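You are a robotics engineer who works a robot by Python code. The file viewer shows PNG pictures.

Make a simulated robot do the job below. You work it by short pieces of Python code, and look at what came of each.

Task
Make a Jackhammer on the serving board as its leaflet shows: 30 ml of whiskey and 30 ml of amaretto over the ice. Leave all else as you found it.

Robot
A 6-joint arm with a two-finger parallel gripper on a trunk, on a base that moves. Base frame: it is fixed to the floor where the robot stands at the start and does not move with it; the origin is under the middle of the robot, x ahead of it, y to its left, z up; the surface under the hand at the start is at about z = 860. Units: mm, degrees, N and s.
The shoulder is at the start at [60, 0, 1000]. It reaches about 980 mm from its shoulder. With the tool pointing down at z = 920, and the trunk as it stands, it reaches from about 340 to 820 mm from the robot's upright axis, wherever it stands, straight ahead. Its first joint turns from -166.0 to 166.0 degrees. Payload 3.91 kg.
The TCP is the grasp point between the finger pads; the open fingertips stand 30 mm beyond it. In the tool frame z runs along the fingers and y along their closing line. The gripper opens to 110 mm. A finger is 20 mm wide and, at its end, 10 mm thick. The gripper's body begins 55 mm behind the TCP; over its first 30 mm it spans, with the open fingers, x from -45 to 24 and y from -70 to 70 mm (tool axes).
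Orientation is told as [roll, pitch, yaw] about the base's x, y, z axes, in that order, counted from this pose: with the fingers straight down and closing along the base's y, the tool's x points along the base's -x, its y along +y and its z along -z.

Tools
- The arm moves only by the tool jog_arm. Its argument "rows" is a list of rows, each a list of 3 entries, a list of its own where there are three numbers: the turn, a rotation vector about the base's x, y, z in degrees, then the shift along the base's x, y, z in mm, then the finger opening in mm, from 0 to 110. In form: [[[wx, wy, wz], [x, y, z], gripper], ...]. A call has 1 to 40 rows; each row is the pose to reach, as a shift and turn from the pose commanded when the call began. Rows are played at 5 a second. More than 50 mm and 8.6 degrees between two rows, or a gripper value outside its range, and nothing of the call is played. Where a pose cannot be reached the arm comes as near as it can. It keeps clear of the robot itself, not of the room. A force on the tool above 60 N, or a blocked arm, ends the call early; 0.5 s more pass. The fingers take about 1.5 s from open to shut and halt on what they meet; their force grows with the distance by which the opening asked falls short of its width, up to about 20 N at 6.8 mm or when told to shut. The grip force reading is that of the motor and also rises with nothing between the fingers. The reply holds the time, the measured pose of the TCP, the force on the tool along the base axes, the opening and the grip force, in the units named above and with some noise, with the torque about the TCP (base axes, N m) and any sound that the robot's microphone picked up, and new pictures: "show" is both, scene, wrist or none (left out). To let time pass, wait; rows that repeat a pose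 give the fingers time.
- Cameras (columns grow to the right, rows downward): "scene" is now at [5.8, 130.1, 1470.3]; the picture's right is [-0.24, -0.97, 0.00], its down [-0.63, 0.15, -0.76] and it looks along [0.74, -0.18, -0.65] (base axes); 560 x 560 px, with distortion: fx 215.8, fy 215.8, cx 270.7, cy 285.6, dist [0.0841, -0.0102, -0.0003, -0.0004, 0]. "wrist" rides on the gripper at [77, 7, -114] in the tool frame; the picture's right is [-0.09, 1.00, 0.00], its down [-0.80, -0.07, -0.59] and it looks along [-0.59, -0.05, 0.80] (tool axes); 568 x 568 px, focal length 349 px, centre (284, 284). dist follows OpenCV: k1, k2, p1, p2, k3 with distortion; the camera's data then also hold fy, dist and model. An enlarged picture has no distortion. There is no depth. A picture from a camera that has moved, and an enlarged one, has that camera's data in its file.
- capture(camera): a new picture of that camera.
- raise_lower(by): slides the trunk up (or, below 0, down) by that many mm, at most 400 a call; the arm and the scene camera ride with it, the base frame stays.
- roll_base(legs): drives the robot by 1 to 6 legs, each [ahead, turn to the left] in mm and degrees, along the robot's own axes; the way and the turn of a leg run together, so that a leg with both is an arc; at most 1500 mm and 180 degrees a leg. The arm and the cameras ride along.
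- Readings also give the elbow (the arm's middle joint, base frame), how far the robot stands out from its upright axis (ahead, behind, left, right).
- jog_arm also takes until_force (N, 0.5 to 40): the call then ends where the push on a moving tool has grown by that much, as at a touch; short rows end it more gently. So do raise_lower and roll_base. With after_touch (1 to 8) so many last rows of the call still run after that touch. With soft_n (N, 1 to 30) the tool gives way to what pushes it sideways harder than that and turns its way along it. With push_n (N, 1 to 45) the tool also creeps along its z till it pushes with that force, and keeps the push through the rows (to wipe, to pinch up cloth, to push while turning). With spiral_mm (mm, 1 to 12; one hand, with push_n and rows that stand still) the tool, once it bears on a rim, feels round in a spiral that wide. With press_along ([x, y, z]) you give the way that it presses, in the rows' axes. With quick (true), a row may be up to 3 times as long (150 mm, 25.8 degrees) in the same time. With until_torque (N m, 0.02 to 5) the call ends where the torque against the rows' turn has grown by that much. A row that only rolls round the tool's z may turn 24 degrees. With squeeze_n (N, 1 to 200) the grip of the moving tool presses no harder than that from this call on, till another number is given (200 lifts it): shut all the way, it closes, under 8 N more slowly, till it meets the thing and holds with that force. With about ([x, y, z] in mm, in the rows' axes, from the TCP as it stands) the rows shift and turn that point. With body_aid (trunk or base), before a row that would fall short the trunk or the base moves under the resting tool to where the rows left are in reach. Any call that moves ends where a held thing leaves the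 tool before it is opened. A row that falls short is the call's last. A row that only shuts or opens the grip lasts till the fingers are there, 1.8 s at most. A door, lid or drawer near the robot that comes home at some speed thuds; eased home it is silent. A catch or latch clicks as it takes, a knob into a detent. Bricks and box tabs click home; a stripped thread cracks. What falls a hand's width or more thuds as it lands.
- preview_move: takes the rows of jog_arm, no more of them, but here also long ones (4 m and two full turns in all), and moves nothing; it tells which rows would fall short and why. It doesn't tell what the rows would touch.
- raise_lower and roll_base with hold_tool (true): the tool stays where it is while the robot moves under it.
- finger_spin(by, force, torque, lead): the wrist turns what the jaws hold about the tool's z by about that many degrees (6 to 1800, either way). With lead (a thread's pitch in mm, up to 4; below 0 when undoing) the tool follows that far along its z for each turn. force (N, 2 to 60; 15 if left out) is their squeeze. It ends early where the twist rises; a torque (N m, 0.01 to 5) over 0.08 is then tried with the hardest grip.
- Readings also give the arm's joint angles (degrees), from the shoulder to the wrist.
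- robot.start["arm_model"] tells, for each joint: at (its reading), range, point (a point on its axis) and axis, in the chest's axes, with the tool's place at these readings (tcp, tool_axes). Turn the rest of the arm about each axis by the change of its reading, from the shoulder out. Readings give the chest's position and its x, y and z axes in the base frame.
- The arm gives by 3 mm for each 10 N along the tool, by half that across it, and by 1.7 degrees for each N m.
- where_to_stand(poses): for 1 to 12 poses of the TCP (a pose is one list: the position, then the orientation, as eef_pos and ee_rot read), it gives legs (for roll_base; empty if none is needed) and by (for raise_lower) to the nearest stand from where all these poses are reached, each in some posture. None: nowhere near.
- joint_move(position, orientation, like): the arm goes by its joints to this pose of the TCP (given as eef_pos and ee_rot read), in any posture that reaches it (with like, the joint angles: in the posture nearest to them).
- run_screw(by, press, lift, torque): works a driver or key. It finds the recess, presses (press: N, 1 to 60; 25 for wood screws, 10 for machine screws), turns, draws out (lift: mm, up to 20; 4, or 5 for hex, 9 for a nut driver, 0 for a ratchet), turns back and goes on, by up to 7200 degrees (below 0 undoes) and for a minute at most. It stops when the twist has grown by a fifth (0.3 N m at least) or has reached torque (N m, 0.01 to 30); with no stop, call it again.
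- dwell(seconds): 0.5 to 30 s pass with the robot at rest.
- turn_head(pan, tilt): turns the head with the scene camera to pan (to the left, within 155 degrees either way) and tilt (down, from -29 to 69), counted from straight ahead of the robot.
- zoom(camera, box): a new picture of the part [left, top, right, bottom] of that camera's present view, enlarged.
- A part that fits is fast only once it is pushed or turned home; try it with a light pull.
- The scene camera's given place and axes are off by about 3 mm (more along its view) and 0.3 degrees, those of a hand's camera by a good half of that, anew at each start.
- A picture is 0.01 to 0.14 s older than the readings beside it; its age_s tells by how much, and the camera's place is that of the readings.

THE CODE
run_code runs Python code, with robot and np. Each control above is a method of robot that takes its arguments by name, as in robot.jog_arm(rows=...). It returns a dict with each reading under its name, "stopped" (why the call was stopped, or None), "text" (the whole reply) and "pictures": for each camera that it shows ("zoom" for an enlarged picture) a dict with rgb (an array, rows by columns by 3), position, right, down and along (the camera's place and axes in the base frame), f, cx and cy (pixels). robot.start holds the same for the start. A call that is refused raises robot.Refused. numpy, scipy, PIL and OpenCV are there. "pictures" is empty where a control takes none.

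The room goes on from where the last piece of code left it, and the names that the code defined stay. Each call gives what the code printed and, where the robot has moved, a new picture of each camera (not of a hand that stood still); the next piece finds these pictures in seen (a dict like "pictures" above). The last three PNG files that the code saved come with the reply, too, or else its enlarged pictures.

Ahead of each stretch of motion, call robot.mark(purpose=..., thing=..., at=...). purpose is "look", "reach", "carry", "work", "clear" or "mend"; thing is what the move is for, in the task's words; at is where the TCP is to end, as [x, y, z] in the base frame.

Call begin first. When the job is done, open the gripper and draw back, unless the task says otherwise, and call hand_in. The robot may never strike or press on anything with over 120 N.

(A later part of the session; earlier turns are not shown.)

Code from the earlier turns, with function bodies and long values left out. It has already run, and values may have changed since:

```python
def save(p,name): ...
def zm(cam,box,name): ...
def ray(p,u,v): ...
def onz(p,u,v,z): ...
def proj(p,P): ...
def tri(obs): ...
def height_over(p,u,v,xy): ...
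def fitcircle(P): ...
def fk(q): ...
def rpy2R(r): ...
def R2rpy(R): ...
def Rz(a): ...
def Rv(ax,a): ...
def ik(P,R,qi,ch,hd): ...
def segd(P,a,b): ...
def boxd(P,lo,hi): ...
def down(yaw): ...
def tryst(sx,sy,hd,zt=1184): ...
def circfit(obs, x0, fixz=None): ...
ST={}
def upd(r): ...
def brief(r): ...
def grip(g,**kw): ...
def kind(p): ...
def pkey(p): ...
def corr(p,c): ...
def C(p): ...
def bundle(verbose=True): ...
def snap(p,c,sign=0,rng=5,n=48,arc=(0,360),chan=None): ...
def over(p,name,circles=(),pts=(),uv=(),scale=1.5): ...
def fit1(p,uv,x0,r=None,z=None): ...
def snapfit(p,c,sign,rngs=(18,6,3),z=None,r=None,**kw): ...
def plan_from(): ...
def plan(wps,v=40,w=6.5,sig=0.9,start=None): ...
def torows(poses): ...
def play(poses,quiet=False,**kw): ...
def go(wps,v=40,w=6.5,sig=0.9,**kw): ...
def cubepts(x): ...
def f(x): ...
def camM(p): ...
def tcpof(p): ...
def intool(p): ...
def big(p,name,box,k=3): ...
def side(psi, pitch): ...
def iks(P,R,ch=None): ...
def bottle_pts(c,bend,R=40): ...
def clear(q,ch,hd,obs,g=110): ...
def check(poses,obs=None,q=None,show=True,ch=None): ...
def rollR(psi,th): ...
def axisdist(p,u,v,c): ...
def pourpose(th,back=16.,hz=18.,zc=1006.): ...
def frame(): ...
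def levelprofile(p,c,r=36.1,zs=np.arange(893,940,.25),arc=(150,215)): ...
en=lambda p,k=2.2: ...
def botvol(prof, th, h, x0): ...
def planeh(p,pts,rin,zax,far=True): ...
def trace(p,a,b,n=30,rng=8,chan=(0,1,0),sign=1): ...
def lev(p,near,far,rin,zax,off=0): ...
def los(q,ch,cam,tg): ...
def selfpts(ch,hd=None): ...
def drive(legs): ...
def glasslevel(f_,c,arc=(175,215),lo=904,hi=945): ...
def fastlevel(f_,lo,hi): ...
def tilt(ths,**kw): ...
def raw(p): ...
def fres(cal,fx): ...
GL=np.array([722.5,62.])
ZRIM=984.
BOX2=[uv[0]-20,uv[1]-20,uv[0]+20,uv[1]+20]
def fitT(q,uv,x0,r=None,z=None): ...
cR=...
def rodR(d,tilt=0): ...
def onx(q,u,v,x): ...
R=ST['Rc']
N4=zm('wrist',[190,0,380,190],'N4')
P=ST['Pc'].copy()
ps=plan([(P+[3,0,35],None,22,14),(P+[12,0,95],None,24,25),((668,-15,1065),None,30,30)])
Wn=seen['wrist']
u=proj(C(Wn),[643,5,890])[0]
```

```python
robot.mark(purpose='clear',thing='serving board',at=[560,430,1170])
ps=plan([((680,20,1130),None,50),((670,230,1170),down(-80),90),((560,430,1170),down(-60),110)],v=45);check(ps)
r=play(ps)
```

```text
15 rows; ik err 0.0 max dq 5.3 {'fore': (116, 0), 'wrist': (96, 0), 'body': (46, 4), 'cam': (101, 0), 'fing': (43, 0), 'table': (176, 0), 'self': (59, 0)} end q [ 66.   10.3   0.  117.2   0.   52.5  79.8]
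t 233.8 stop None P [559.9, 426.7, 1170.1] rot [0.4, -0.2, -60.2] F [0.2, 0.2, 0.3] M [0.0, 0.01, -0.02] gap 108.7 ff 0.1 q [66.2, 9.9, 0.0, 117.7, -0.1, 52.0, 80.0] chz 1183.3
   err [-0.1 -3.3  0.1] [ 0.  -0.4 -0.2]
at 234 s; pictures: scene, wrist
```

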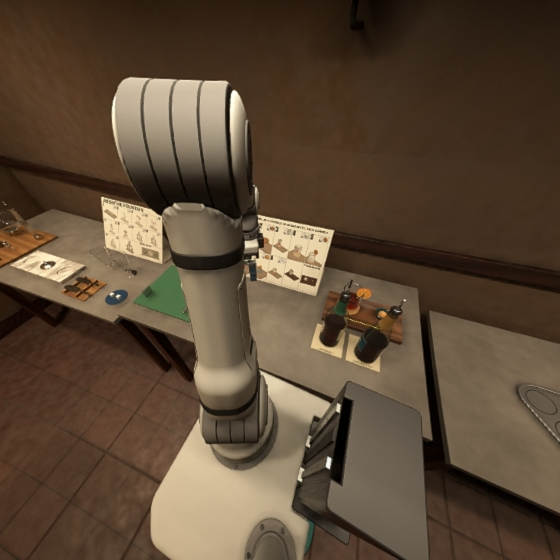

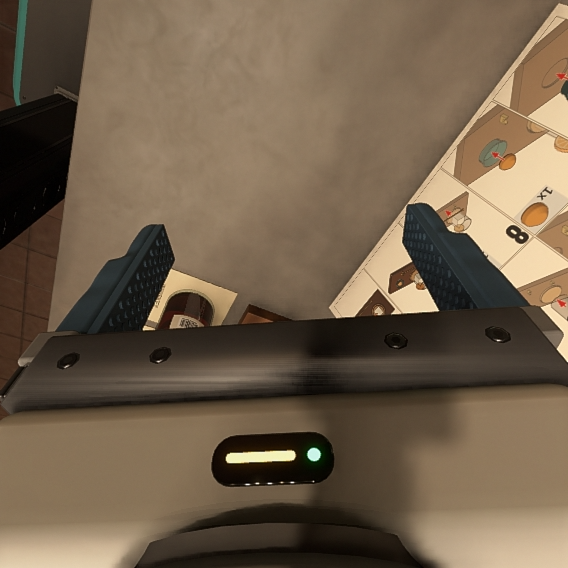

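```python
Q1=zm('scene',[310,272,410,372],'Q1');Q2=zm('scene',BOX2,'Q2')
uo_=snap(Q2,[*GL,37.4,ZRIM],rng=9,n=40,sign=1);print(glasslevel(Q2,cR,arc=(185,215),lo=916))
Wq=seen['wrist'];u=proj(C(Wq),[680,20,920])[0];print(u)
Q3=zm('wrist',[max(u[0]-110,0),max(u[1]-110,0),max(u[0]-110,0)+220,max(u[1]-110,0)+220],'Q3') if u[1]<330 else None
```

```text
(np.float64(928.25), np.float64(-20.9), np.float64(900.75))
[247.1 392.2]
at 234 s; pictures: Q1.png, Q2.png
```

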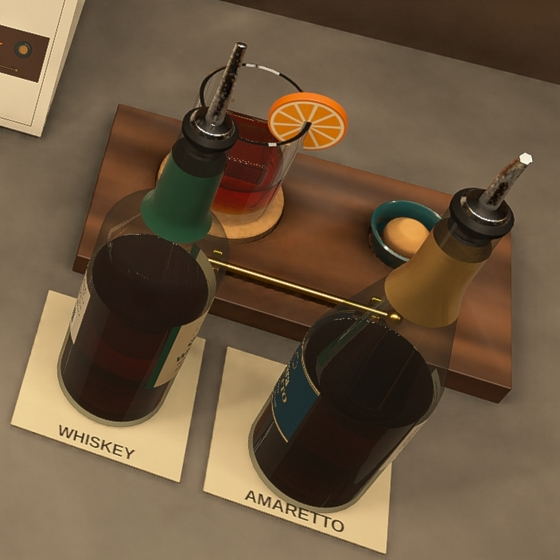

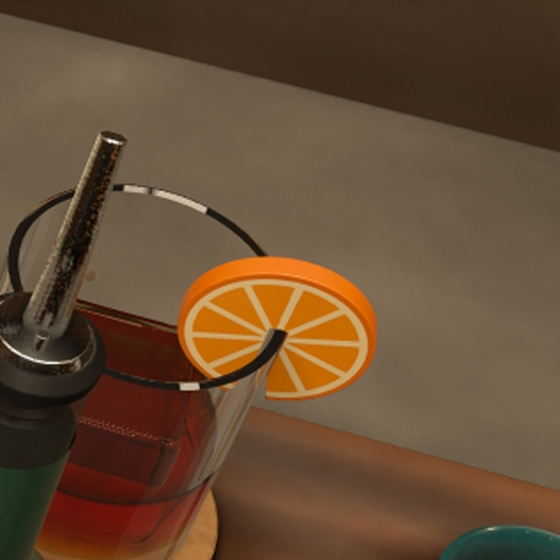

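Request:
hand_in()

```text
Handed in.
```

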